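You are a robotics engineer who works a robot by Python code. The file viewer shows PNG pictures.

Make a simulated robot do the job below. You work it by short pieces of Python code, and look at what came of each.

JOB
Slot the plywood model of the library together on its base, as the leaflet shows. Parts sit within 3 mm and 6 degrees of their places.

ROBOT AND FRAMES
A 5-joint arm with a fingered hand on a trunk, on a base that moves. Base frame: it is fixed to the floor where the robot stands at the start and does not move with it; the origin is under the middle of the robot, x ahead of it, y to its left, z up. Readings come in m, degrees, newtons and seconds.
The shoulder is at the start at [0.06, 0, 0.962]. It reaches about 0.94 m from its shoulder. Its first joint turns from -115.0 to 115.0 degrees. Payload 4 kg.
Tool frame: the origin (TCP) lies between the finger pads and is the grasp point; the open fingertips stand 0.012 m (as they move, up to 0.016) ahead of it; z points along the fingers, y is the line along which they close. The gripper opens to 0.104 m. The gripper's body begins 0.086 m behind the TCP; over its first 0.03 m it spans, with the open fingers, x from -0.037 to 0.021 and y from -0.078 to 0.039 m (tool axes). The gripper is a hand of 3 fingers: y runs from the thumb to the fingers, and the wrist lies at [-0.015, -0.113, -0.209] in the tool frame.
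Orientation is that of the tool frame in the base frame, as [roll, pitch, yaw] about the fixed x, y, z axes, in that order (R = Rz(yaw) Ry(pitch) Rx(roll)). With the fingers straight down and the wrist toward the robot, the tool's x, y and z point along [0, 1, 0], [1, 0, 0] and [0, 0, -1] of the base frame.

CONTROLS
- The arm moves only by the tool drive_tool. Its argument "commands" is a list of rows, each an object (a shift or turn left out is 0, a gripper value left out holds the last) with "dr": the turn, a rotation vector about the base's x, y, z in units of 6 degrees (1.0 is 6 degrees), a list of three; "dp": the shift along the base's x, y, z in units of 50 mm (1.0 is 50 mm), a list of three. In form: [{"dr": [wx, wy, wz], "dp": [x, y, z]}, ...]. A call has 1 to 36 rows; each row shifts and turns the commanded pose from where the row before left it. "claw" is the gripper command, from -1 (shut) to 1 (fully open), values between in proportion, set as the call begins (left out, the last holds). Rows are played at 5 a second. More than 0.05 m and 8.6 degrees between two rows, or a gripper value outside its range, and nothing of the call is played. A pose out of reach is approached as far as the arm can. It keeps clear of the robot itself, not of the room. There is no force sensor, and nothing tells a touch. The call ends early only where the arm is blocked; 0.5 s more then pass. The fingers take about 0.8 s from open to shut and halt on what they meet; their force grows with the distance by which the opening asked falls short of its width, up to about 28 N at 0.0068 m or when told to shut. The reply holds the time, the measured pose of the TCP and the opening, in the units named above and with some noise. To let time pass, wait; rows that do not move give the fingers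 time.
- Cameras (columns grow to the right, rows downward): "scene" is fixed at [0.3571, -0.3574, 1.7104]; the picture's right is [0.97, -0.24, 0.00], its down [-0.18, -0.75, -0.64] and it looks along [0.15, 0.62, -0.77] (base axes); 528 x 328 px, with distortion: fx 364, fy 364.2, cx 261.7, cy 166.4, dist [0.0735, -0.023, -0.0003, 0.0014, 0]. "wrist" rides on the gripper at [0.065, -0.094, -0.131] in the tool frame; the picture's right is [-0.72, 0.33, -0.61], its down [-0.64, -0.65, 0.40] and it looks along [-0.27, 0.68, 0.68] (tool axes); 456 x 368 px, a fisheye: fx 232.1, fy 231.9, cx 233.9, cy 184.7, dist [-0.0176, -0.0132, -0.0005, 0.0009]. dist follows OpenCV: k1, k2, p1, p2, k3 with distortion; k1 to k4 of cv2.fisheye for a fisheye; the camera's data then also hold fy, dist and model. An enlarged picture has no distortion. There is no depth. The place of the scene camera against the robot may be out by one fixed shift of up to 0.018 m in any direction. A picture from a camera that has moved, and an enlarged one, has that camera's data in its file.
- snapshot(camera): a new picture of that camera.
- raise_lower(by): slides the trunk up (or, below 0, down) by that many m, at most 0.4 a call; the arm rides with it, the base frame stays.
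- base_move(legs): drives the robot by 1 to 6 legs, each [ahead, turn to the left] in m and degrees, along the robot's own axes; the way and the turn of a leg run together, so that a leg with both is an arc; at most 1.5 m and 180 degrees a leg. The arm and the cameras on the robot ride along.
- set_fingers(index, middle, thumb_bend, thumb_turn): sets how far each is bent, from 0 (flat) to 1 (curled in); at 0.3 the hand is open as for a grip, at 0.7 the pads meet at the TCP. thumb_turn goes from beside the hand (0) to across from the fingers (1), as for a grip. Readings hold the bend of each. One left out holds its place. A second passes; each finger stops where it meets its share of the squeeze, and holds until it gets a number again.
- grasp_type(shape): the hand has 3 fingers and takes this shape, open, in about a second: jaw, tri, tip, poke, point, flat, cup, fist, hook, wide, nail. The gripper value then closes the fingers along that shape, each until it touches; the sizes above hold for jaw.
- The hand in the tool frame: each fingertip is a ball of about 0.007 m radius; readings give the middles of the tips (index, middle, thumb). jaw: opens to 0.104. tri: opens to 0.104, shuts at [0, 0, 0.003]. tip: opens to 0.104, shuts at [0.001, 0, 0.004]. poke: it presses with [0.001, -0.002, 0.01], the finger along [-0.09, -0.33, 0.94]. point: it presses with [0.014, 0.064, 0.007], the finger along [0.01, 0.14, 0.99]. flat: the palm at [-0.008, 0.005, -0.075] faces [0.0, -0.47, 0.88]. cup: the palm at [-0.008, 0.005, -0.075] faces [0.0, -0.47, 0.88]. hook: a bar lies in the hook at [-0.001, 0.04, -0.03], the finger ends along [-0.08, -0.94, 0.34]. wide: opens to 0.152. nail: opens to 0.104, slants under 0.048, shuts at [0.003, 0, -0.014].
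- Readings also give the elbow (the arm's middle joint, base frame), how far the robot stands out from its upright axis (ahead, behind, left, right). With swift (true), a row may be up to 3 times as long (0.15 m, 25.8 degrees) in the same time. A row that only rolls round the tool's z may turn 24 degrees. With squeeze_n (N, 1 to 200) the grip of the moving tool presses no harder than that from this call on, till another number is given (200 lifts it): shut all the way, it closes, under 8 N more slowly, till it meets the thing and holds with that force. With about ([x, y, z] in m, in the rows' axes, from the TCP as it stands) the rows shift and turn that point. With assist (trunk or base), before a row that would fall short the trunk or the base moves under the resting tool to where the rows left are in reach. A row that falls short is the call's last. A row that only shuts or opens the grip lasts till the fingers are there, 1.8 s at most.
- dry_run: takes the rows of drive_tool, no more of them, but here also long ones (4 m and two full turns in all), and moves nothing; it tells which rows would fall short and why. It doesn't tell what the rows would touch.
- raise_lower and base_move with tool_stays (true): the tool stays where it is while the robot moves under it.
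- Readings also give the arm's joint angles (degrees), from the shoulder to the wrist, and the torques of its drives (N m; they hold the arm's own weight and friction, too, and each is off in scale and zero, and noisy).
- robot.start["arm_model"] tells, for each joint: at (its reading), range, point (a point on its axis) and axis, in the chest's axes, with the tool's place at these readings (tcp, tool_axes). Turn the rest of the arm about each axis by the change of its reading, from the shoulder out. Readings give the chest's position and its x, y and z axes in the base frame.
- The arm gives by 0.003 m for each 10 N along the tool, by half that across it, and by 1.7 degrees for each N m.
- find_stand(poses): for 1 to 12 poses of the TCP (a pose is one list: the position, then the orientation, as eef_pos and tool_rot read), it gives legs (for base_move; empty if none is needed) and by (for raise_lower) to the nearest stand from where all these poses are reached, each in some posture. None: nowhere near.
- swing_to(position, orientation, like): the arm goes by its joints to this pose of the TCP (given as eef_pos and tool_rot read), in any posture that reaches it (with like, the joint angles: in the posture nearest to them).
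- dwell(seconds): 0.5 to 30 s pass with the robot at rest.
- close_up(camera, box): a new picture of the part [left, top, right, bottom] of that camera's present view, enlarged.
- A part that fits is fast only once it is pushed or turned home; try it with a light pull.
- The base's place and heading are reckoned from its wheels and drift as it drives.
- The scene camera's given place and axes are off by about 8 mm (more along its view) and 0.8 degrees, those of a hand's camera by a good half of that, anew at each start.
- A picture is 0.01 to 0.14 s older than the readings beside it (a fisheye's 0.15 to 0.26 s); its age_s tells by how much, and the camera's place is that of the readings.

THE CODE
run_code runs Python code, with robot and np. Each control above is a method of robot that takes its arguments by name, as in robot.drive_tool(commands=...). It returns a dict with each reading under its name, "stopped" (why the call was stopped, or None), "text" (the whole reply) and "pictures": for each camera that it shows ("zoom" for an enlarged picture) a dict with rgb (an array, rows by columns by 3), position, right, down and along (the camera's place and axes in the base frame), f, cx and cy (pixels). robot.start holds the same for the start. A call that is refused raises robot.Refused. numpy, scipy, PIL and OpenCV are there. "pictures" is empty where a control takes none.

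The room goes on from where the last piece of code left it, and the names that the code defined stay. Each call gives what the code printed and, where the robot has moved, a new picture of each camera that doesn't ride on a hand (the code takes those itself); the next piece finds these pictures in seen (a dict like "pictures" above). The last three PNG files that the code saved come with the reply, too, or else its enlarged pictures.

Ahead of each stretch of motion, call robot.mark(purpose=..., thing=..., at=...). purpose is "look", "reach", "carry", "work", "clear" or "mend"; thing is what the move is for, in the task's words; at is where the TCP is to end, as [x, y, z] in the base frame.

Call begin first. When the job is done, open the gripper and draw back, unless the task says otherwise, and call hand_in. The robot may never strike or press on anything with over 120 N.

Request:
begin()

```text
The code runs in /workdir/runs/start0.
time: 0.0
eef_pos: [0.2695, 0.5877, 1.019]
tool_rot: [180.0, -0.1, 158.7]
opening: 0.1036
shape: jaw
bend: [0.3, 0.3, 0.3, 0.97]
fingertips: [[0.0056, 0.0577, 0.0032], [-0.0109, 0.0592, 0.0041], [0.0003, -0.0583, 0.0017]]
joint angles: [-68.9, 20.7, 0.0, 81.3, 0.0, 41.0, 0.1]
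joint torques: [0.06, -17.87, -1.48, -8.73, 0.07, -0.61, -0.08]
elbow: [0.1144, 0.1455, 1.2677]
trunk travel left (down, up): [-0.475, 0.515]
robot x, y, heading: [-0.0012, -0.0046, -0.0]
stands out: [0.316, 0.286, 0.657, 0.326]
chest position: [-0.0008, -0.0001, 0.9615]
chest axes: [[1.0, 0.0, 0.0], [0.0, 1.0, -0.0002], [0.0, 0.0002, 1.0]]
at 0 s; pictures: scene
```

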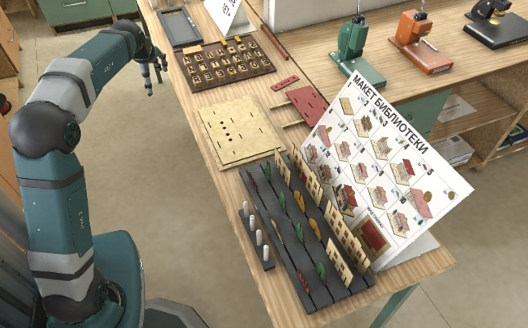

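```python
import json
print({k:(v if k not in('pictures','text') else None) for k,v in robot.start.items()})
p=robot.start['pictures']['scene']
print({k:v for k,v in p.items() if k!='rgb'})
r=robot.close_up(camera='scene',box=[295,65,480,275])
r=robot.close_up(camera='scene',box=[230,140,385,320])
r=robot.close_up(camera='scene',box=[185,65,335,180])
print({k:(v if k!='rgb' else v.shape) for k,v in r['pictures']['zoom'].items()})
```

```text
{'stopped': None, 'text': None, 'time': 0.0, 'eef_pos': [0.2695, 0.5877, 1.019], 'tool_rot': [180.0, -0.1, 158.7], 'opening': 0.1036, 'shape': 'jaw', 'bend': [0.3, 0.3, 0.3, 0.97], 'fingertips': [[0.0056, 0.0577, 0.0032], [-0.0109, 0.0592, 0.0041], [0.0003, -0.0583, 0.0017]], 'joint angles': [-68.9, 20.7, 0.0, 81.3, 0.0, 41.0, 0.1], 'joint torques': [0.06, -17.87, -1.48, -8.73, 0.07, -0.61, -0.08], 'elbow': [0.1144, 0.1455, 1.2677], 'trunk travel left (down, up)': [-0.475, 0.515], 'robot x, y, heading': [-0.0012, -0.0046, -0.0], 'stands out': [0.316, 0.286, 0.657, 0.326], 'chest position': [-0.0008, -0.0001, 0.9615], 'chest axes': [[1.0, 0.0, 0.0], [0.0, 1.0, -0.0002], [0.0, 0.0002, 1.0]], 'pictures': None, 'arm_model': {'at': [-68.92, 20.75, 0.0, 81.29, 0.0, 40.95, 0.14], 'range': [[-112.0, 112.0], [-18.0, 155.0], [0.0, 0.0], [2.0, 147.0], [0.0, 0.0], [-115.0, 115.0], [-172.0, 172.0]], 'point': [[0.06, -0.0002, -0.0999], [0.06, -0.0002, 0.0001], [0.073, 0.0334, 0.0953], [0.1158, 0.1445, 0.3042], [0.1585, 0.2554, 0.3171], [0.2433, 0.4754, 0.2669], [0.2585, 0.5148, 0.211]], 'axis': [[0.0, 0.0002, -1.0], [-0.9331, 0.3596, 0.0001], [0.0, 0.0, 0.0], [-0.9331, 0.3596, 0.0001], [0.0, 0.0, 0.0], [-0.9331, 0.3596, 0.0001], [0.2164, 0.5618, -0.7984]], 'slides': [False, False, False, False, False, False, False], 'tcp': [0.27, 0.5869, 0.0577],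 'tool_axes': [[-0.9324, 0.3614, 0.0016], [0.3614, 0.9324, 0.0003], [-0.0013, 0.0009, -1.0]]}}
{'position': array([ 0.3571, -0.3574,  1.7104]), 'right': array([ 0.9717, -0.2362,  0.    ]), 'down': array([-0.1813, -0.7459, -0.641 ]), 'along': array([ 0.1514,  0.6228, -0.7676]), 'f': 364.0, 'cx': 261.7, 'cy': 166.4, 'fy': 364.2, 'dist': array([ 0.0735, -0.023 , -0.0003,  0.0014,  0.    ]), 'model': 'radial', 'age_s': 0.036}
{'position': array([ 0.3571, -0.3574,  1.7104]), 'right': array([ 0.9717, -0.2362,  0.    ]), 'down': array([-0.1813, -0.7459, -0.641 ]), 'along': array([ 0.1514,  0.6228, -0.7676]), 'f': 1044.9, 'cx': 268.9, 'cy': 289.2, 'age_s': 0.036, 'rgb': (328, 528, 3)}
at 0 s; pictures: 002_zoom.png, 003_zoom.png, 004_zoom.png
```

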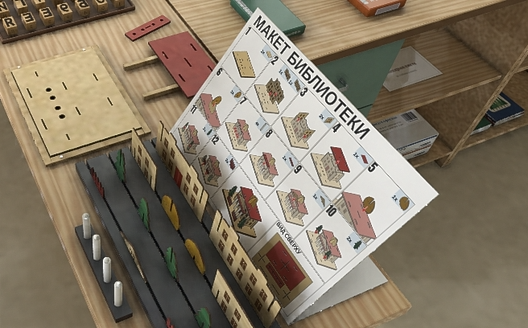

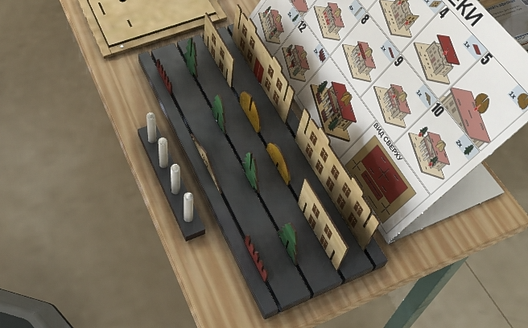

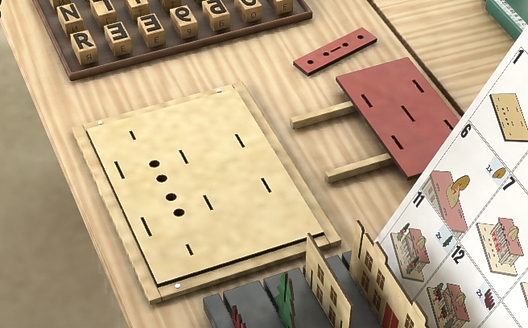

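```python
import cv2, os
from PIL import Image
print(os.getcwd(), os.listdir('.'))
S=robot.start['pictures']['scene']
def zoom(cam,cx,cy,w=88):
    H,W=(328,528) if cam=='scene' else (368,456)
    h=w*H/W
    box=[cx-w/2,cy-h/2,cx+w/2,cy+h/2]
    r=robot.close_up(camera=cam,box=[int(round(b)) for b in box])
    return r['pictures']['zoom']
def proj(p,P):
    P=np.atleast_2d(np.asarray(P,float))
    d=P-p['position']
    R=np.array([p['right'],p['down'],p['along']])
    c=d@R.T
    x=c[:,0]/c[:,2];y=c[:,1]/c[:,2]
    if 'dist' in p and p.get('model')=='radial':
        k1,k2,p1,p2,k3=p['dist'];r2=x*x+y*y
        f=1+k1*r2+k2*r2**2+k3*r2**3
        x,y=x*f+2*p1*x*y+p2*(r2+2*x*x),y*f+p1*(r2+2*y*y)+2*p2*x*y
    elif 'dist' in p:
        k=p['dist'];rr=np.hypot(c[:,0],c[:,1]);th=np.arctan2(rr,c[:,2])
        td=th*(1+k[0]*th**2+k[1]*th**4+k[2]*th**6+k[3]*th**8)
        x=c[:,0]/np.maximum(rr,1e-12)*td;y=c[:,1]/np.maximum(rr,1e-12)*td
    return np.stack([p['f']*x+p['cx'],p.get('fy',p['f'])*y+p['cy']],1)
def ray(p,uv):
    uv=np.atleast_2d(np.asarray(uv,float))
    K=np.array([[p['f'],0,p['cx']],[0,p.get('fy',p['f']),p['cy']],[0,0,1.]])
    if 'dist' in p and p.get('model')=='radial':
        n=cv2.undistortPoints(uv.reshape(-1,1,2),K,np.array(p['dist'])).reshape(-1,2)
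        c=np.c_[n,np.ones(len(n))]
    elif 'dist' in p:
        x=(uv[:,0]-p['cx'])/p['f'];y=(uv[:,1]-p['cy'])/p.get('fy',p['f'])
        td=np.hypot(x,y);th=td.copy();k=p['dist']
        for _ in range(20):
            th=td/(1+k[0]*th**2+k[1]*th**4+k[2]*th**6+k[3]*th**8)
        s=np.sin(th)/np.maximum(td,1e-12)
        c=np.c_[x*s,y*s,np.cos(th)]
    else:
        c=np.c_[(uv[:,0]-p['cx'])/p['f'],(uv[:,1]-p['cy'])/p['f'],np.ones(len(uv))]
    R=np.array([p['right'],p['down'],p['along']])
    d=c@R
    return d/np.linalg.norm(d,axis=1,keepdims=True)
def onz(p,uv,z):
    d=ray(p,uv);t=(z-p['position'][2])/d[:,2]
    return p['position']+d*t[:,None]
# mosaic at 6x
tiles=[]
for cy in range(85,300,45):
    for cx in range(330,480,70):
        tiles.append(zoom('scene',cx,cy))
print(len(tiles),tiles[0]['rgb'].shape,{k:v for k,v in tiles[0].items() if k!='rgb'})
def mosaic(tiles,Pgrid):
    H,W,_=Pgrid.shape
    acc=np.zeros((H,W,3));wt=np.zeros((H,W))
    for t in tiles:
        uv=proj(t,Pgrid.reshape(-1,3)).reshape(H,W,2).astype(np.float32)
        h,w,_=t['rgb'].shape
        im=cv2.remap(t['rgb'],uv[...,0],uv[...,1],cv2.INTER_CUBIC)
        m=np.clip(np.minimum(np.minimum(uv[...,0]-1,w-2-uv[...,0]),np.minimum(uv[...,1]-1,h-2-uv[...,1])),0,30)
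        acc+=im*m[...,None];wt+=m
    return (acc/np.maximum(wt,1e-6)[...,None]).clip(0,255).astype(np.uint8)
# leaflet corners in scene px
cs=np.array([[356,69],[474,190],[376,272],[292,160]],float)
rs=ray(S,cs)
# find a parallelogram
A=np.c_[rs[0],-rs[1],rs[2]]
t=np.linalg.solve(A,rs[3])
Pc=S['position']+np.r_[t,1][:,None]*rs*1.1
print(Pc,np.linalg.norm(Pc[1]-Pc[0]),np.linalg.norm(Pc[2]-Pc[1]))
u=np.linspace(-0.03,1.03,1500);v=np.linspace(-0.03,1.03,1100)
G=Pc[0]+u[None,:,None]*(Pc[1]-Pc[0])+v[:,None,None]*(Pc[3]-Pc[0])
L=mosaic(tiles,G)
Image.fromarray(L).save('leaf.png')
```

```text
/workdir/runs/start0 ['now.json', '.link', '.new', '.mark', '.shown', 'printed.txt', 'pics']
15 (328, 528, 3) {'position': array([ 0.3571, -0.3574,  1.7104]), 'right': array([ 0.9717, -0.2362,  0.    ]), 'down': array([-0.1813, -0.7459, -0.641 ]), 'along': array([ 0.1514,  0.6228, -0.7676]), 'f': 2205.4, 'cx': -146.1, 'cy': 653.1, 'age_s': 0.036}
[[ 0.76724442  0.33756782  1.16336606]
 [ 0.88905329 -0.01908138  1.09028136]
 [ 0.73691343 -0.03861203  0.80832901]
 [ 0.61510457  0.31803718  0.88141371]] 0.38389767568096883 0.32097525054351195
at 0 s; pictures: leaf.png
```

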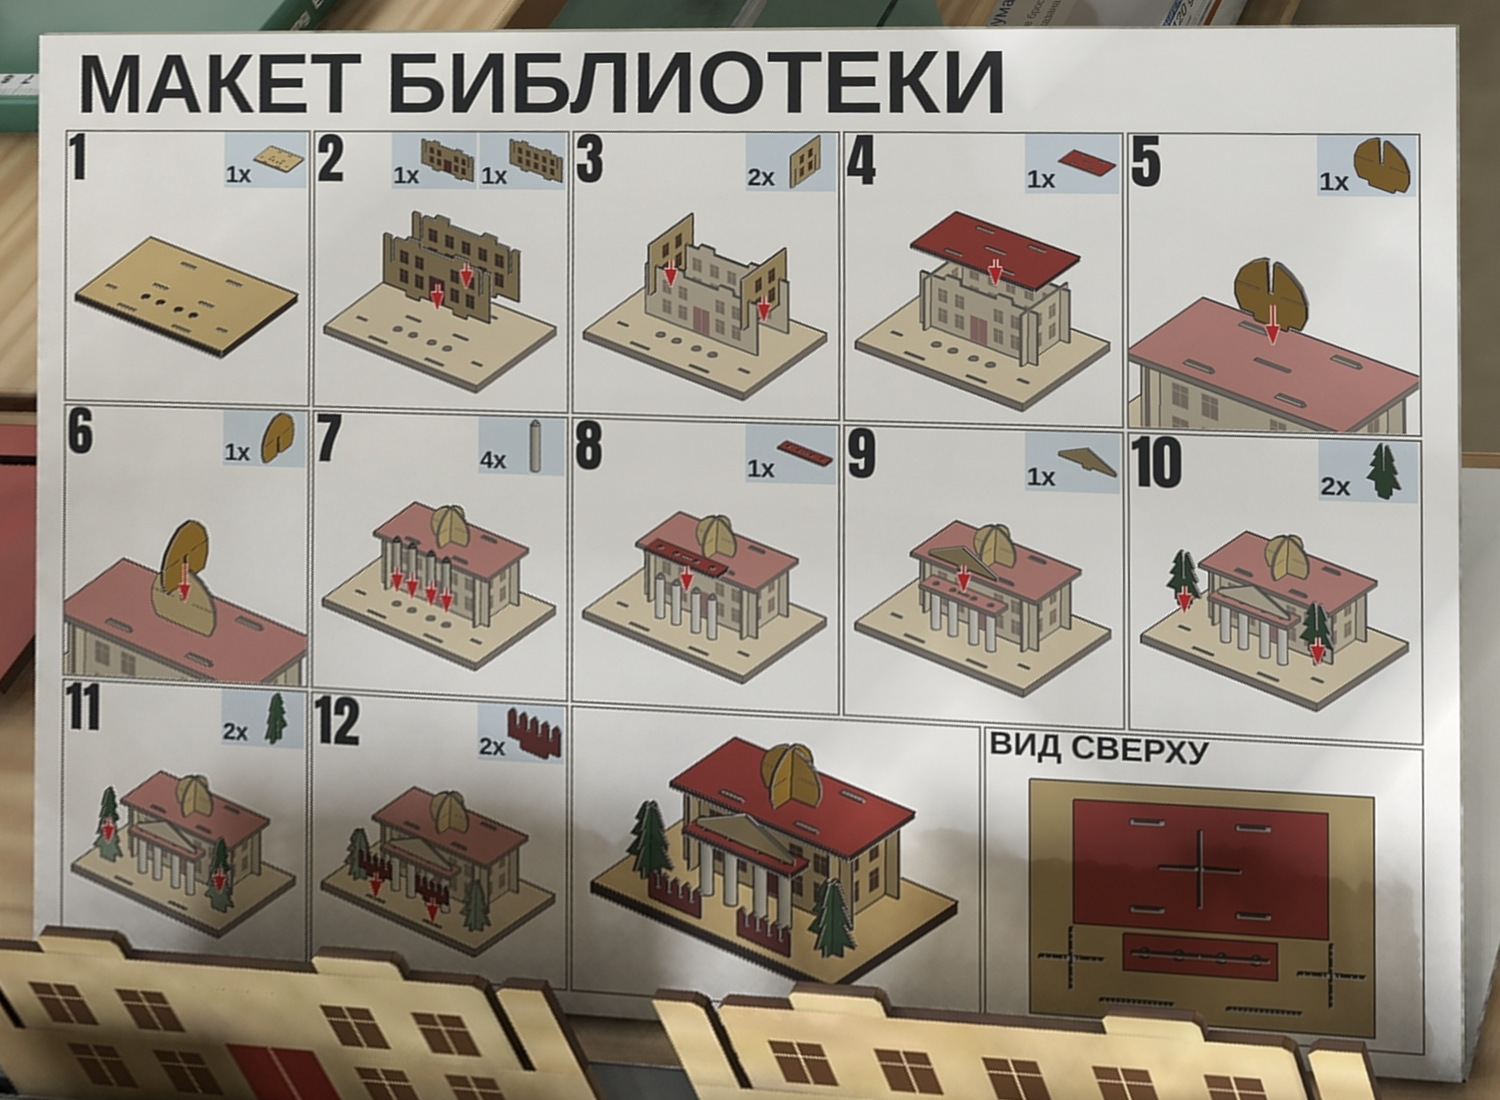

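```python
tiles0=[]
for cy in range(75,330,42):
    for cx in range(210,400,66):
        tiles0.append(zoom('scene',cx,min(cy,300)))
def vcam(p,f,x0,y0,W,H):
    # virtual pinhole camera: same axes
    return dict(position=p['position'],right=p['right'],down=p['down'],along=p['along'],f=f,cx=x0,cy=y0,W=W,H=H)
def render(tiles,c):
    u,v=np.meshgrid(np.arange(c['W']),np.arange(c['H']))
    d=ray(c,np.c_[u.ravel(),v.ravel()])
    return mosaic(tiles,(c['position']+d).reshape(c['H'],c['W'],3))
k=7
def vc(l,t,r,b,k=7):
    return vcam(S,364*k,(S['cx']-l)*k,(S['cy']-t)*k,(r-l)*k,(b-t)*k)
V1=vc(228,140,388,320); V1['rgb']=render(tiles0,V1); Image.fromarray(V1['rgb']).save('rack.png')
V2=vc(185,65,340,185,9); V2['rgb']=render(tiles0,V2); Image.fromarray(V2['rgb']).save('base.png')
```

```text
at 0 s; pictures: rack.png, base.png
```

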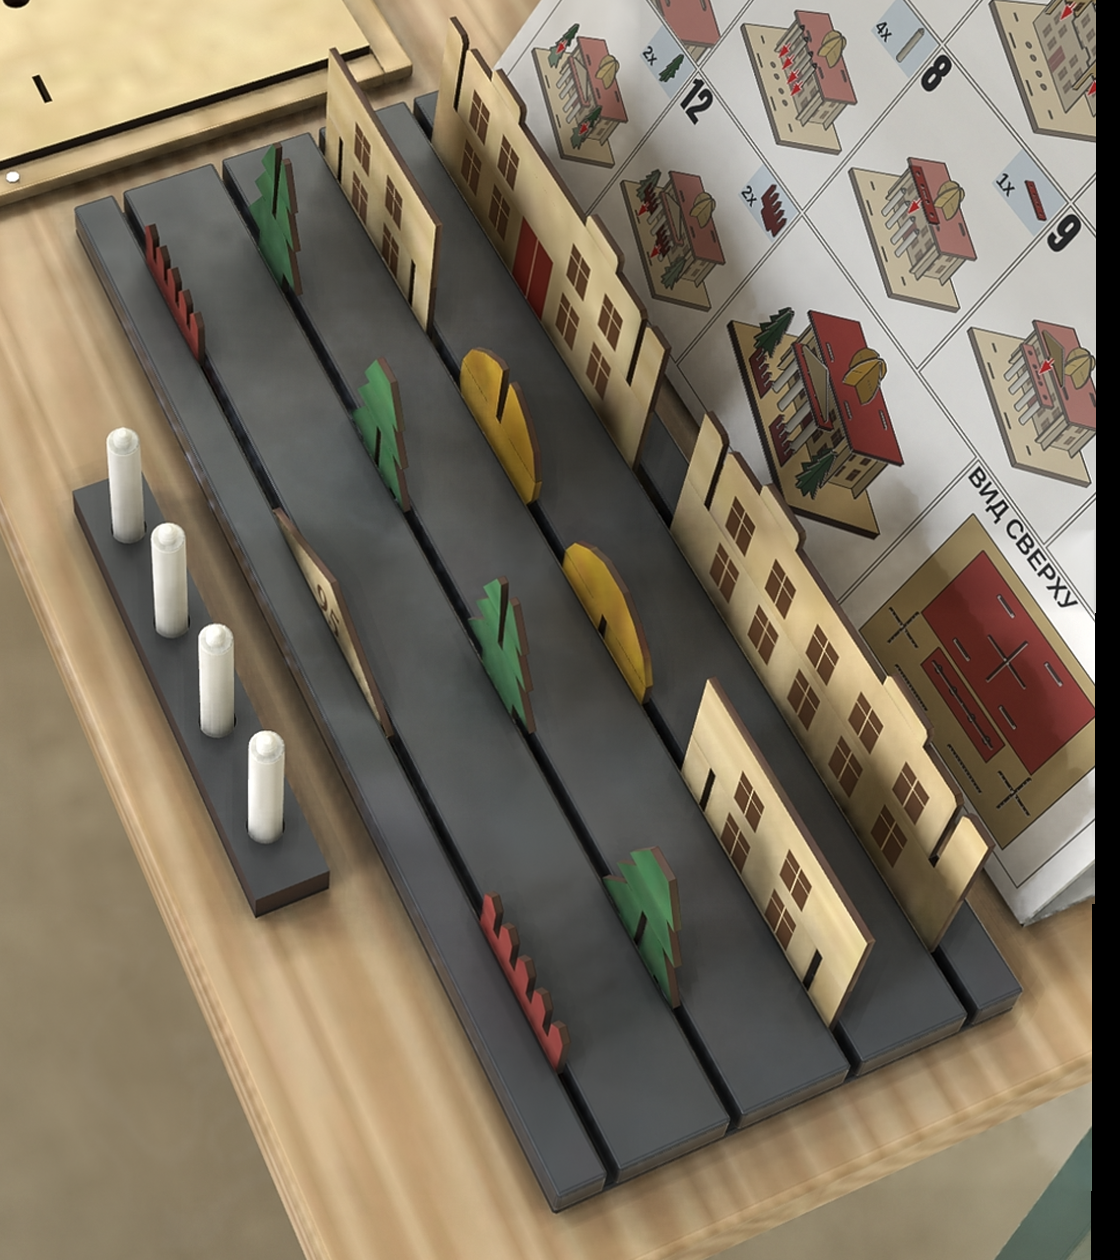

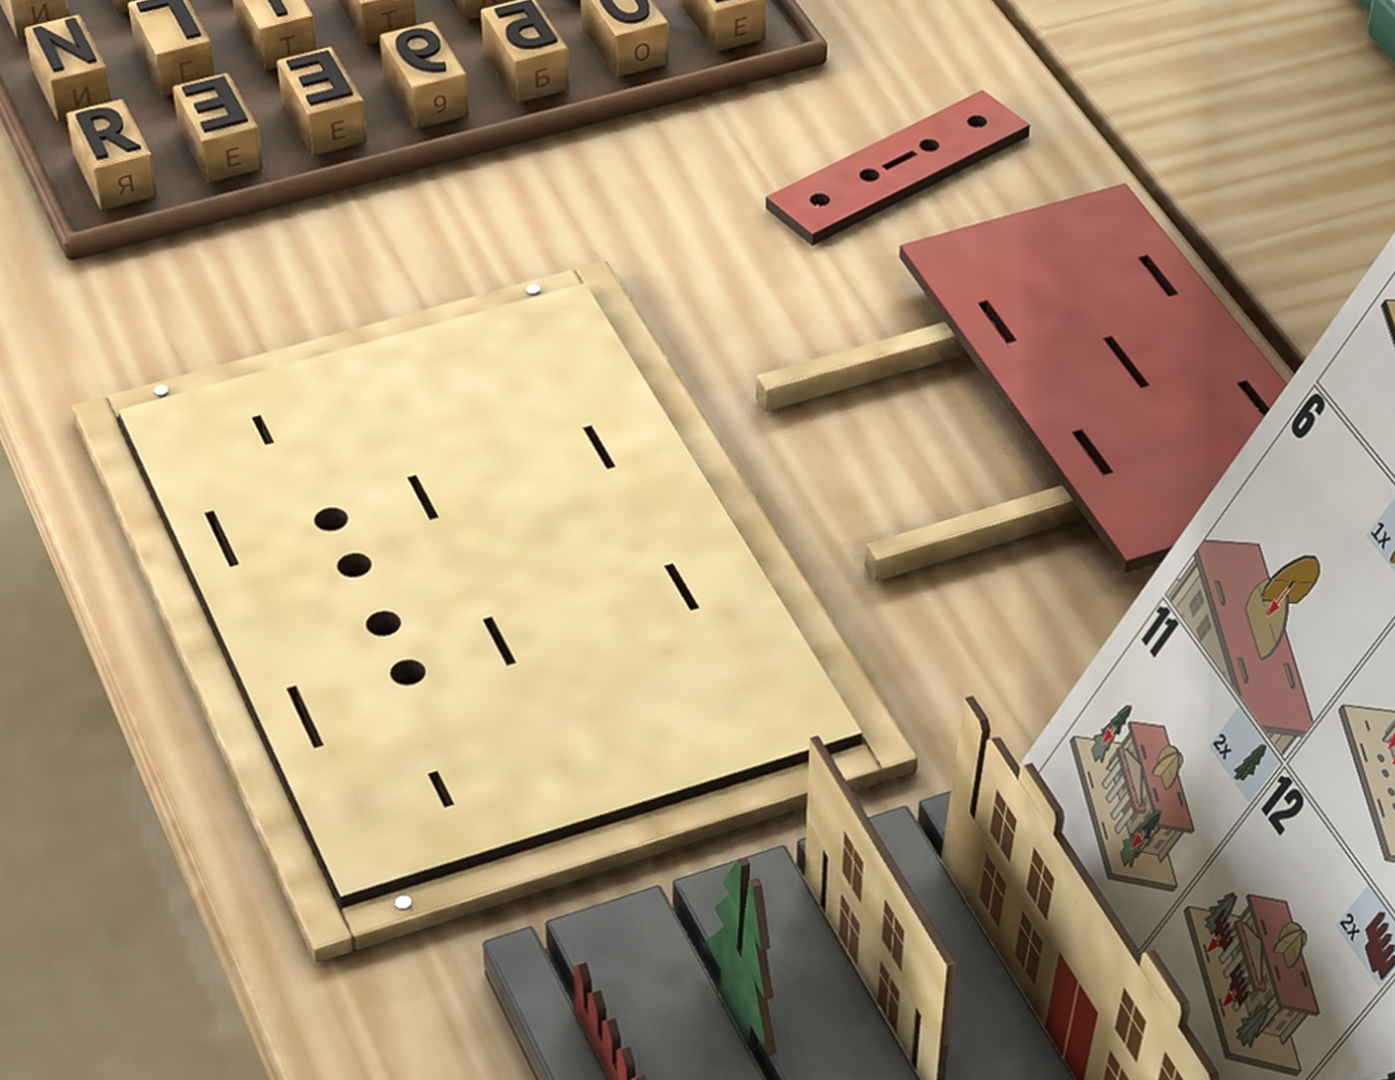

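```python
r=robot.snapshot(camera='wrist')
W0=r['pictures']['wrist']
print({k:v for k,v in W0.items() if k!='rgb'})
print(r['text'])
Image.fromarray(cv2.resize(W0['rgb'],None,fx=2.5,fy=2.5,interpolation=cv2.INTER_CUBIC)).save('w.png')
Z=zoom('scene',155,68,110)
Image.fromarray(cv2.resize(Z['rgb'],None,fx=2,fy=2,interpolation=cv2.INTER_CUBIC)).save('z.png')
Image.fromarray(cv2.resize(S['rgb'],None,fx=2.5,fy=2.5,interpolation=cv2.INTER_CUBIC)).save('s.png')
```

```text
{'position': array([0.1753, 0.5217, 1.1498]), 'right': array([0.7896, 0.0439, 0.6121]), 'down': array([ 0.3609, -0.8399, -0.4053]), 'along': array([ 0.4962,  0.541 , -0.679 ]), 'f': 232.1, 'cx': 233.9, 'cy': 184.7, 'fy': 231.9, 'dist': array([-0.0176, -0.0132, -0.0005,  0.0009]), 'model': 'fisheye', 'age_s': 0.228}
taken
at 0 s; pictures: w.png, z.png, s.png
```

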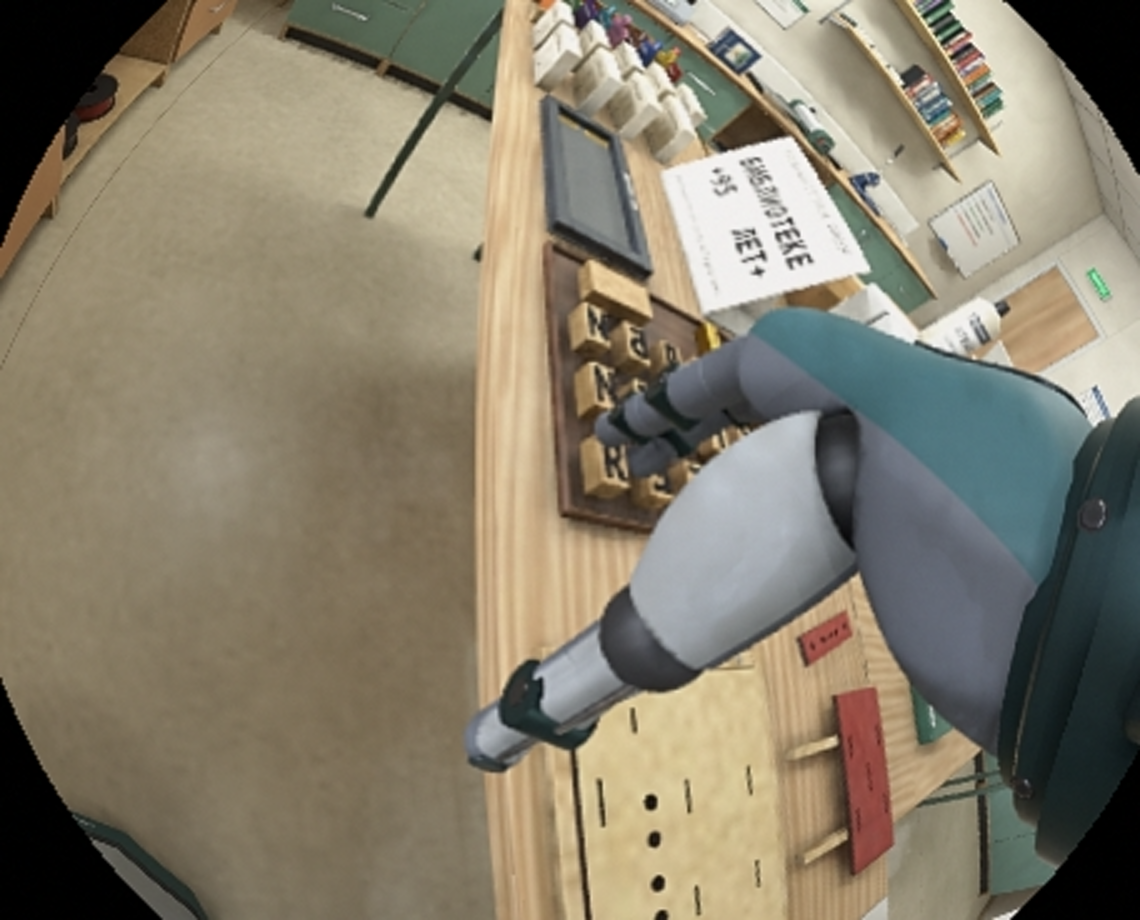

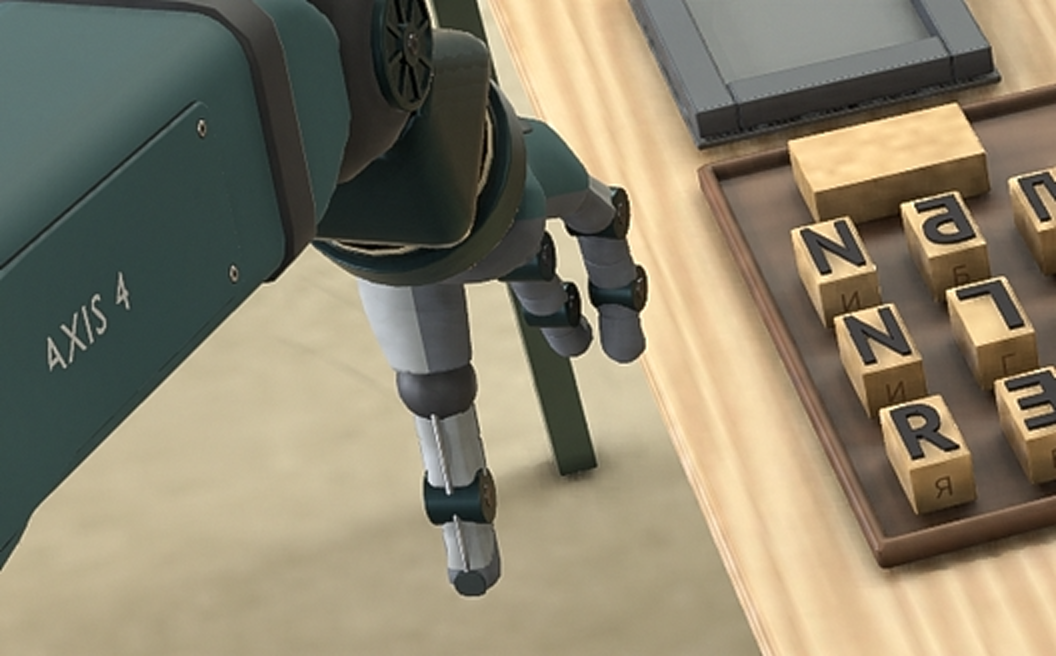

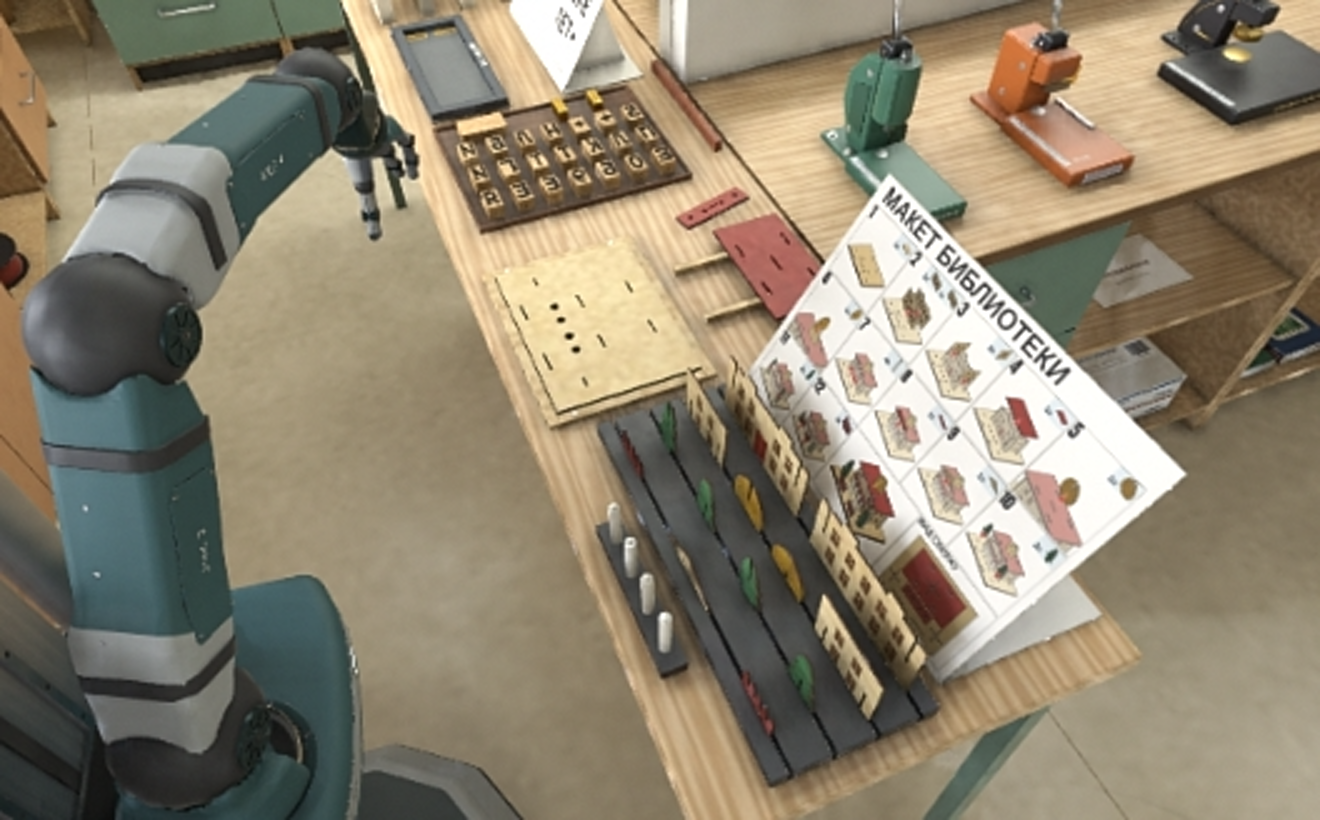

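```python
import time
def show(p,name,k=2):
    Image.fromarray(cv2.resize(p['rgb'],None,fx=k,fy=k,interpolation=cv2.INTER_CUBIC)).save(name)
def info(p): print({k:v for k,v in p.items() if k!='rgb'})
Wa=zoom('wrist',265,325,100); info(Wa); show(Wa,'a.png')
Wb=zoom('wrist',335,295,130); info(Wb); show(Wb,'b.png')
Wc=zoom('wrist',235,230,200); info(Wc); show(Wc,'c.png')
print(open('now.json').read()[:1500])
```

```text
{'position': array([0.1753, 0.5217, 1.1498]), 'right': array([0.7896, 0.0439, 0.6121]), 'down': array([ 0.3609, -0.8399, -0.4053]), 'along': array([ 0.4962,  0.541 , -0.679 ]), 'f': 738.5, 'cx': 87.3, 'cy': -343.8, 'age_s': 0.228}
{'position': array([0.1753, 0.5217, 1.1498]), 'right': array([0.7896, 0.0439, 0.6121]), 'down': array([ 0.3609, -0.8399, -0.4053]), 'along': array([ 0.4962,  0.541 , -0.679 ]), 'f': 436.1, 'cx': -70.1, 'cy': -85.9, 'age_s': 0.228}
{'position': array([0.1753, 0.5217, 1.1498]), 'right': array([0.7896, 0.0439, 0.6121]), 'down': array([ 0.3609, -0.8399, -0.4053]), 'along': array([ 0.4962,  0.541 , -0.679 ]), 'f': 433.7, 'cx': 224.8, 'cy': 119.6, 'age_s': 0.228}
{"scene": "pics/001_scene"}
at 0 s; pictures: a.png, b.png, c.png
```

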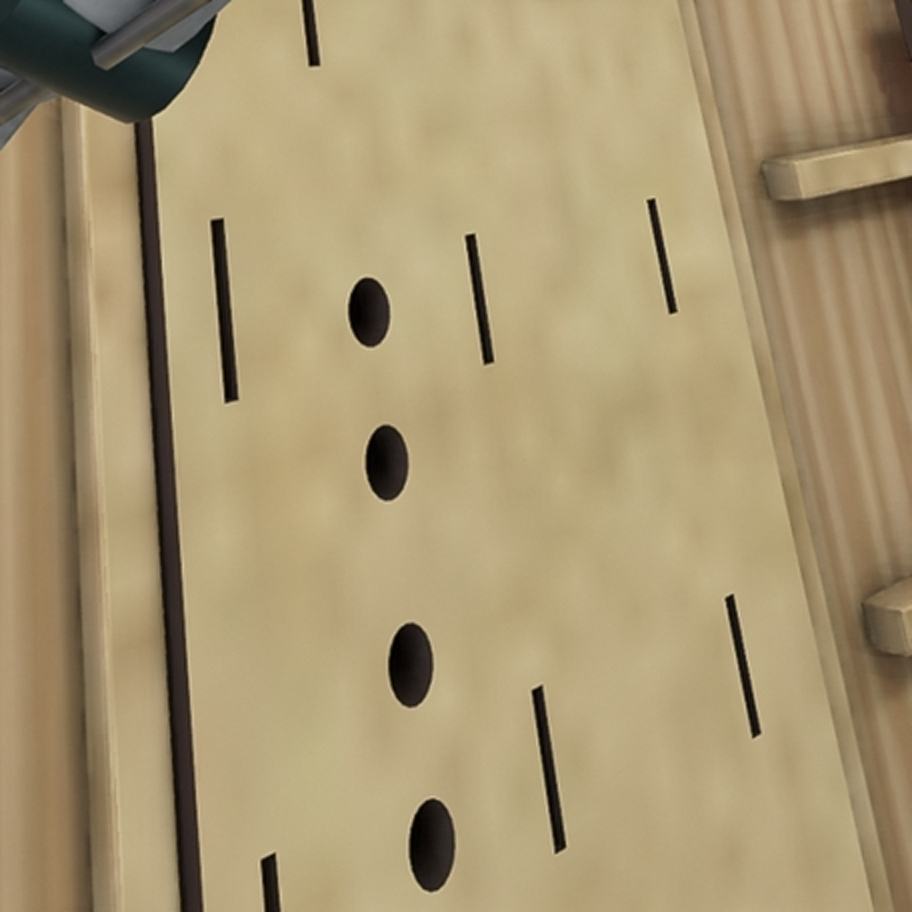

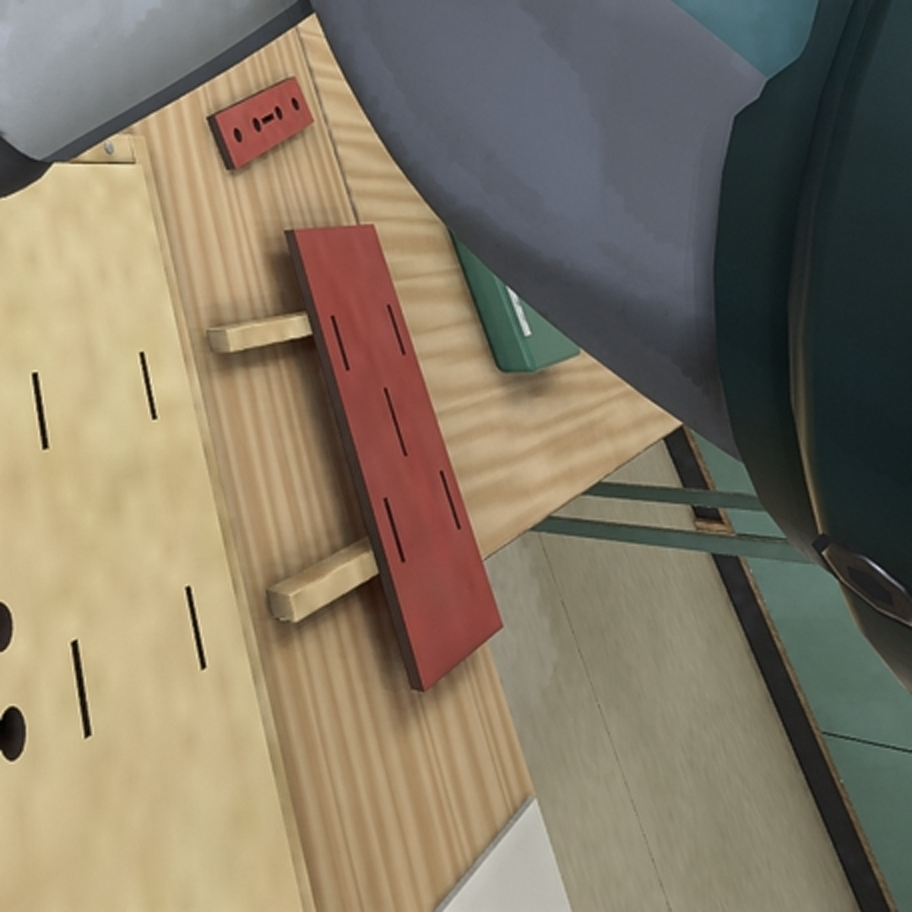

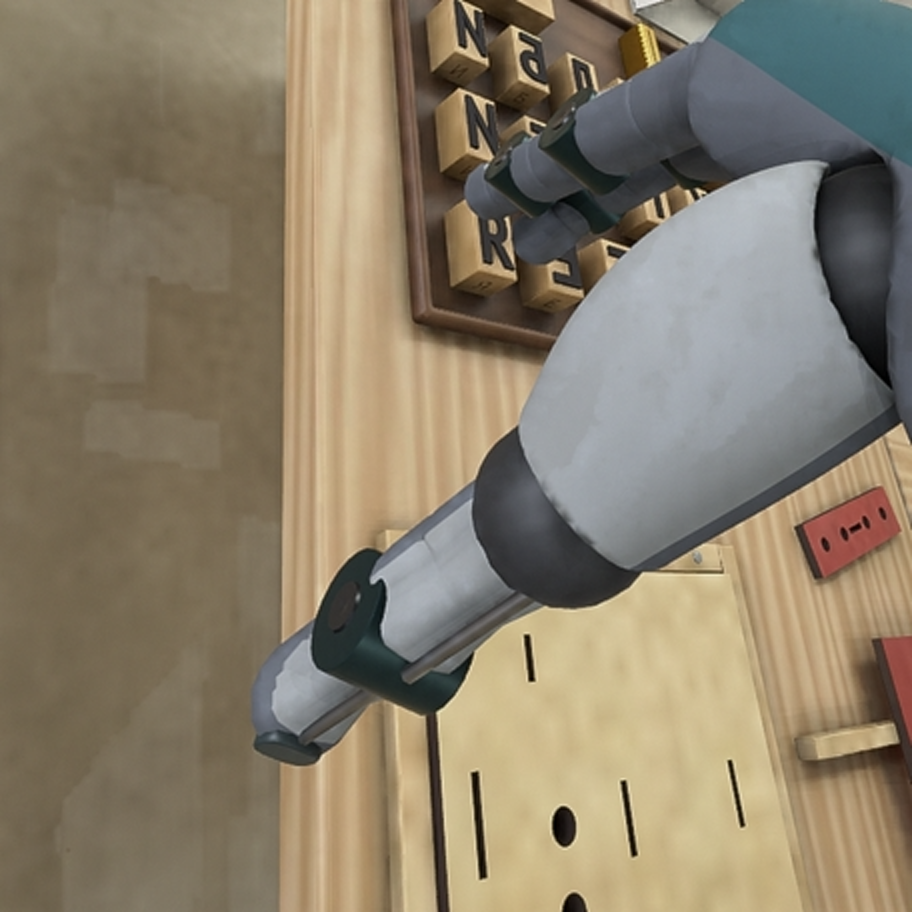

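```python
from scipy.spatial.transform import Rotation as Rot
np.set_printoptions(precision=4,suppress=True,linewidth=160)
def tri(obs):
    A=np.zeros((3,3));b=np.zeros(3)
    for p,uv in obs:
        d=ray(p,uv)[0];M=np.eye(3)-np.outer(d,d);A+=M;b+=M@p['position']
    X=np.linalg.solve(A,b)
    res=[np.linalg.norm(np.cross(X-p['position'],ray(p,uv)[0])) for p,uv in obs]
    return X,np.array(res)
h=lambda u,v,k=2:((u+0.5)/k-0.5,(v+0.5)/k-0.5)
pairs={'h1':((331,519),Wa,(369,312)),'h2':((354,565),Wa,(387,462)),'h3':((383,623),Wa,(410,665)),'h4':((408,672),Wa,(432,845)),
'fwL':((423,497),Wa,(479,299)),'fwR':((499,641),Wa,(549,769)),'bwL':((599,447),Wa,(662,256)),'bwR':((682,587),Wa,(743,666)),'feL':((221,538),Wa,(224,310)),
'roofFL':((901,246),Wb,(294,231)),'roofBL':((1126,184),Wb,(374,225)),'roofFR':((1127,561),Wb,(424,689)),'roofC':((1126,361),Wb,(396,421)),
'p1':((820,199),Wb,(238,134)),'p4':((976,121),Wb,(295,104)),'stickL':((765,388),Wb,(222,331)),'tray':((70,245),Wc,(420,316))}
for k_,(a,w,b) in pairs.items():
    print(k_,*tri([(V2,a),(w,h(*b))]))
st=robot.start
R0=Rot.from_euler('xyz',st['tool_rot'],degrees=True).as_matrix()
tips=np.array(st['eef_pos'])+np.array(st['fingertips'])@R0.T
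print(tips,proj(Z,tips)*2+.5,proj(Wc,tips)*2+.5)
```

```text
h1 [0.4336 0.5173 0.8878] [0.0041 0.0041]
h2 [0.4377 0.4926 0.8874] [0.0039 0.0039]
h3 [0.4427 0.4621 0.8869] [0.0038 0.0038]
h4 [0.4471 0.4372 0.8864] [0.0035 0.0035]
fwL [0.468  0.5206 0.8872] [0.0047 0.0047]
fwR [0.4808 0.4442 0.8861] [0.0039 0.0039]
bwL [0.5364 0.5315 0.8863] [0.0054 0.0054]
bwR [0.5494 0.4547 0.8852] [0.0048 0.0048]
feL [0.3935 0.5165 0.8891] [0.0035 0.0035]
roofFL [0.675  0.6084 0.8909] [0.0074 0.0074]
roofBL [0.7728 0.6241 0.8903] [0.0081 0.0081]
roofFR [0.7057 0.4244 0.8893] [0.0058 0.0058]
roofC [0.7389 0.5244 0.8904] [0.0069 0.0069]
p1 [0.6561 0.6577 0.8798] [0.0074 0.0074]
p4 [0.7317 0.6907 0.8793] [0.0084 0.0084]
stickL [0.6068 0.556  0.8797] [0.0053 0.0053]
tray [0.3597 0.6935 0.8872] [0.0059 0.0059]
[[0.2852 0.6435 1.0158]
 [0.3012 0.6389 1.0149]
 [0.248  0.5335 1.0173]] [[607.2255 382.889 ]
 [658.6156 386.6089]
 [506.9759 610.9323]] [[491.6916 205.5942]
 [537.5919 246.3509]
 [298.4851 698.4789]]
at 0 s; pictures: none, as the robot has not moved
```

```python
from scipy.optimize import least_squares
def camR(p): return np.array([p['right'],p['down'],p['along']]).T
def orth(R):
    U,_,Vt=np.linalg.svd(R);return U@Vt
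def adj(p,d):
    # d: 3 shift (camera axes), 3 rotvec (camera axes)
    R=orth(camR(p));q=dict(p);q['position']=p['position']+R@d[:3]
    R2=R@Rot.from_rotvec(d[3:]).as_matrix();q['right'],q['down'],q['along']=R2.T
    return q
tipZ=np.array([h(571,337),h(622,342),h(471,568)])
tipW=np.array([h(489,195),h(538,240),h(296,698)])
keys=list(pairs)
X0=np.array([tri([(V2,pairs[k][0]),(pairs[k][1],h(*pairs[k][2]))])[0] for k in keys])
def f(x):
    ds,dw=x[:6],x[6:12];X=x[12:].reshape(-1,3);r=[]
    v=adj(V2,ds)
    for i,k in enumerate(keys):
        a,w,b=pairs[k]
        r+=list((proj(v,X[i])[0]-a)/1.5)+list((proj(adj(w,dw),X[i])[0]-h(*b))/0.7)
    r+=list(((proj(adj(Z,ds),tips)-tipZ)/1.5).ravel())+list(((proj(adj(Wc,dw),tips)-tipW)/2).ravel())
    r+=list(ds[:3]/0.011)+list(ds[3:]/np.radians(0.5))+list(dw[:3]/0.003)+list(dw[3:]/np.radians(0.3))
    r+=list((X[:9,2]-X[:9,2].mean())/0.0002)
    r+=list((X[9:13,2]-X[9:13,2].mean())/0.0003)
    return np.array(r)
sol=least_squares(f,np.r_[np.zeros(12),X0.ravel()],x_scale=0.001)
DS,DW=sol.x[:6],sol.x[6:12]
print(DS[:3],np.degrees(DS[3:]),DW[:3],np.degrees(DW[3:]),sol.cost)
cov=np.linalg.inv(sol.jac.T@sol.jac);print(np.sqrt(np.diag(cov))[:15])
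for k,X in zip(keys,sol.x[12:].reshape(-1,3)):print(k,X)
def plan(tiles,x0,x1,y0,y1,z,res=0.0007,grid=0.05):
    # picture: up = +x, left = +y
    xs=np.arange(x1,x0,-res);ys=np.arange(y1,y0,-res)
    G=np.zeros((len(xs),len(ys),3));G[...,0]=xs[:,None];G[...,1]=ys[None,:];G[...,2]=z
    im=mosaic(tiles,G).copy()
    if grid:
        for x in np.arange(np.ceil(x0/grid)*grid,x1,grid):
            v=int(round((x1-x)/res));cv2.line(im,(0,v),(12,v),(0,0,255),1);cv2.putText(im,'%.2f'%x,(14,v+4),0,0.45,(0,0,255),1)
        for y in np.arange(np.ceil(y0/grid)*grid,y1,grid):
            u=int(round((y1-y)/res));cv2.line(im,(u,0),(u,12),(0,0,255),1);cv2.putText(im,'%.2f'%y,(u-15,26),0,0.45,(0,0,255),1)
    return im
zb=sol.x[12:].reshape(-1,3)[:9,2].mean();print(zb)
Image.fromarray(plan([adj(t,DS) for t in tiles0+tiles]+[adj(S,DS)],0.2,0.95,-0.25,0.85,zb)).save('plan.png')
```

```text
[0.0062 0.0024 0.0024] [-0.5976  0.1265  0.2327] [-0.0004  0.0016  0.0024] [0.0121 0.2468 0.0665] 6.066132112253832
[0.0066 0.004  0.0079 0.0034 0.0052 0.0035 0.0007 0.0009 0.0012 0.004  0.0029 0.0033 0.0016 0.0011 0.0016]
h1 [0.4438 0.5148 0.8727]
h2 [0.4478 0.4894 0.8727]
h3 [0.4525 0.4578 0.8727]
h4 [0.4567 0.4322 0.8727]
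fwL [0.4785 0.5179 0.8727]
fwR [0.4908 0.4393 0.8727]
bwL [0.5473 0.5285 0.8727]
bwR [0.5597 0.4498 0.8727]
feL [0.4036 0.5145 0.8727]
roofFL [0.6864 0.6057 0.8786]
roofBL [0.7843 0.6208 0.8786]
roofFR [0.7161 0.4185 0.8786]
roofC [0.7503 0.5199 0.8787]
p1 [0.6679 0.6561 0.8665]
p4 [0.7436 0.6888 0.8667]
stickL [0.618  0.5529 0.8664]
tray [0.3706 0.7009 0.8657]
0.8727084728927393
at 0 s; pictures: plan.png
```

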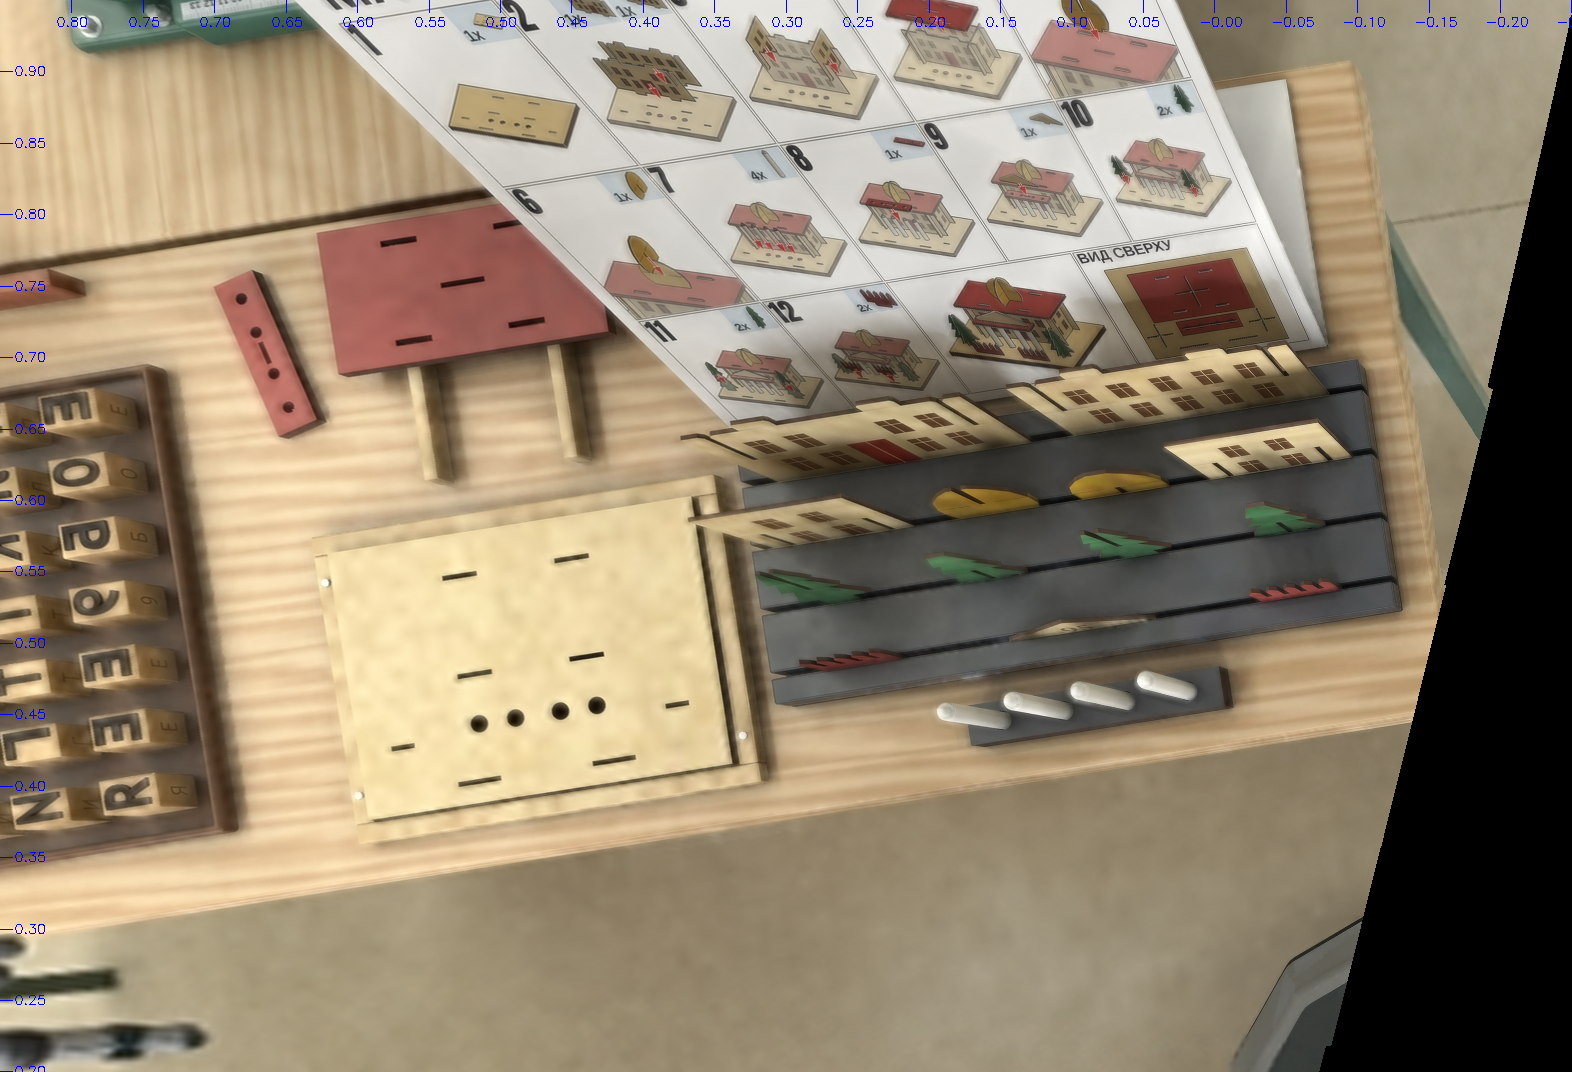

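```python
from scipy import ndimage as ndi
def Rz(a):
    a=np.radians(a);return np.array([[np.cos(a),-np.sin(a),0],[np.sin(a),np.cos(a),0],[0,0,1.]])
def Ry(a):
    a=np.radians(a);return np.array([[np.cos(a),0,np.sin(a)],[0,1,0],[-np.sin(a),0,np.cos(a)]])
def Rx(a):
    a=np.radians(a);return np.array([[1,0,0],[0,np.cos(a),-np.sin(a)],[0,np.sin(a),np.cos(a)]])
def rect(tiles,O,ea,eb,a0,a1,b0,b1,res=0.0002,grid=0.01,lines=False):
    # picture right = ea, picture up = eb
    As=np.arange(a0,a1,res);Bs=np.arange(b1,b0,-res)
    G=np.asarray(O)+As[None,:,None]*np.asarray(ea)+Bs[:,None,None]*np.asarray(eb)
    im=mosaic(tiles,G).copy()
    if grid:
        for a in np.arange(np.ceil(a0/grid)*grid,a1,grid):
            u=int(round((a-a0)/res));cv2.line(im,(u,0),(u,im.shape[0] if lines else 10),(0,120,255),1);cv2.putText(im,'%d'%round(a*1000),(u-10,22),0,0.4,(0,60,255),1)
        for b in np.arange(np.ceil(b0/grid)*grid,b1,grid):
            v=int(round((b1-b)/res));cv2.line(im,(0,v),(im.shape[1] if lines else 10,v),(0,120,255),1);cv2.putText(im,'%d'%round(b*1000),(12,v+4),0,0.4,(0,60,255),1)
    return im
T0=[adj(t,DS) for t in tiles0]
RT=Rz(8.9);eu,ev,ez=RT.T
O=np.array([0.4846,0.4786,zb])
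im=rect(T0,O,-ev,eu,-0.16,0.16,-0.13,0.13,grid=0)
g=im.astype(float).mean(2)
lab,n=ndi.label(g<125)
for i in range(1,n+1):
    m=lab==i
    if 500<m.sum()<6000:
        yy,xx=np.nonzero(m);c=np.cov(xx,yy);w,v=np.linalg.eigh(c)
        print('v %.2f u %.2f  size %.2f %.2f ang %.2f area %.1f'%(160-xx.mean()*.2,130-yy.mean()*.2,*(np.sqrt(12*w[::-1])*.2),np.degrees(np.arctan(v[1,1]/v[0,1])),m.sum()*.04))
Image.fromarray(rect(T0,O,-ev,eu,-0.16,0.16,-0.13,0.13)).save('b.png')
print('floor pts',onz(adj(S,DS),[[22,205],[19,175],[2,100],[20,50],[55,32],[110,20],[160,82],[355,327],[375,327],[146,300],[165,298],[205,325]],0.0)@RT)
```

```text
v -39.65 u 69.70  size 24.38 3.34 ang -0.29 area 81.2
v 39.72 u 69.61  size 24.35 3.36 ang 0.02 area 82.0
v 39.84 u 0.02  size 24.28 3.37 ang 0.04 area 81.9
v -39.48 u 0.00  size 24.36 3.39 ang 0.07 area 82.8
v 42.00 u -34.79  size 10.53 10.47 ang -66.77 area 115.3
v 16.31 u -34.76  size 10.61 10.53 ang -83.17 area 116.8
v -15.43 u -34.82  size 10.65 10.52 ang 66.68 area 117.4
v -41.26 u -34.85  size 10.64 10.54 ang -81.51 area 117.4
v 97.34 u -42.79  size 16.24 3.38 ang -0.03 area 55.2
v -96.97 u -42.89  size 16.52 3.57 ang -0.09 area 59.0
v 48.01 u -74.60  size 30.13 3.39 ang -0.03 area 102.5
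v -47.27 u -74.80  size 30.42 3.41 ang 0.07 area 103.6
floor pts [[-0.4676  1.1332  0.    ]
 [-0.481   1.3637  0.    ]
 [-0.5771  2.1143  0.    ]
 [-0.4558  2.7087  0.    ]
 [-0.1892  2.8854  0.    ]
 [ 0.2591  2.9184  0.    ]
 [ 0.4619  1.9111  0.    ]
 [ 0.8668 -0.1233  0.    ]
 [ 0.9476 -0.1559  0.    ]
 [ 0.0427  0.3503  0.    ]
 [ 0.1246  0.3246  0.    ]
 [ 0.2602  0.1386  0.    ]]
at 0 s; pictures: b.png
```

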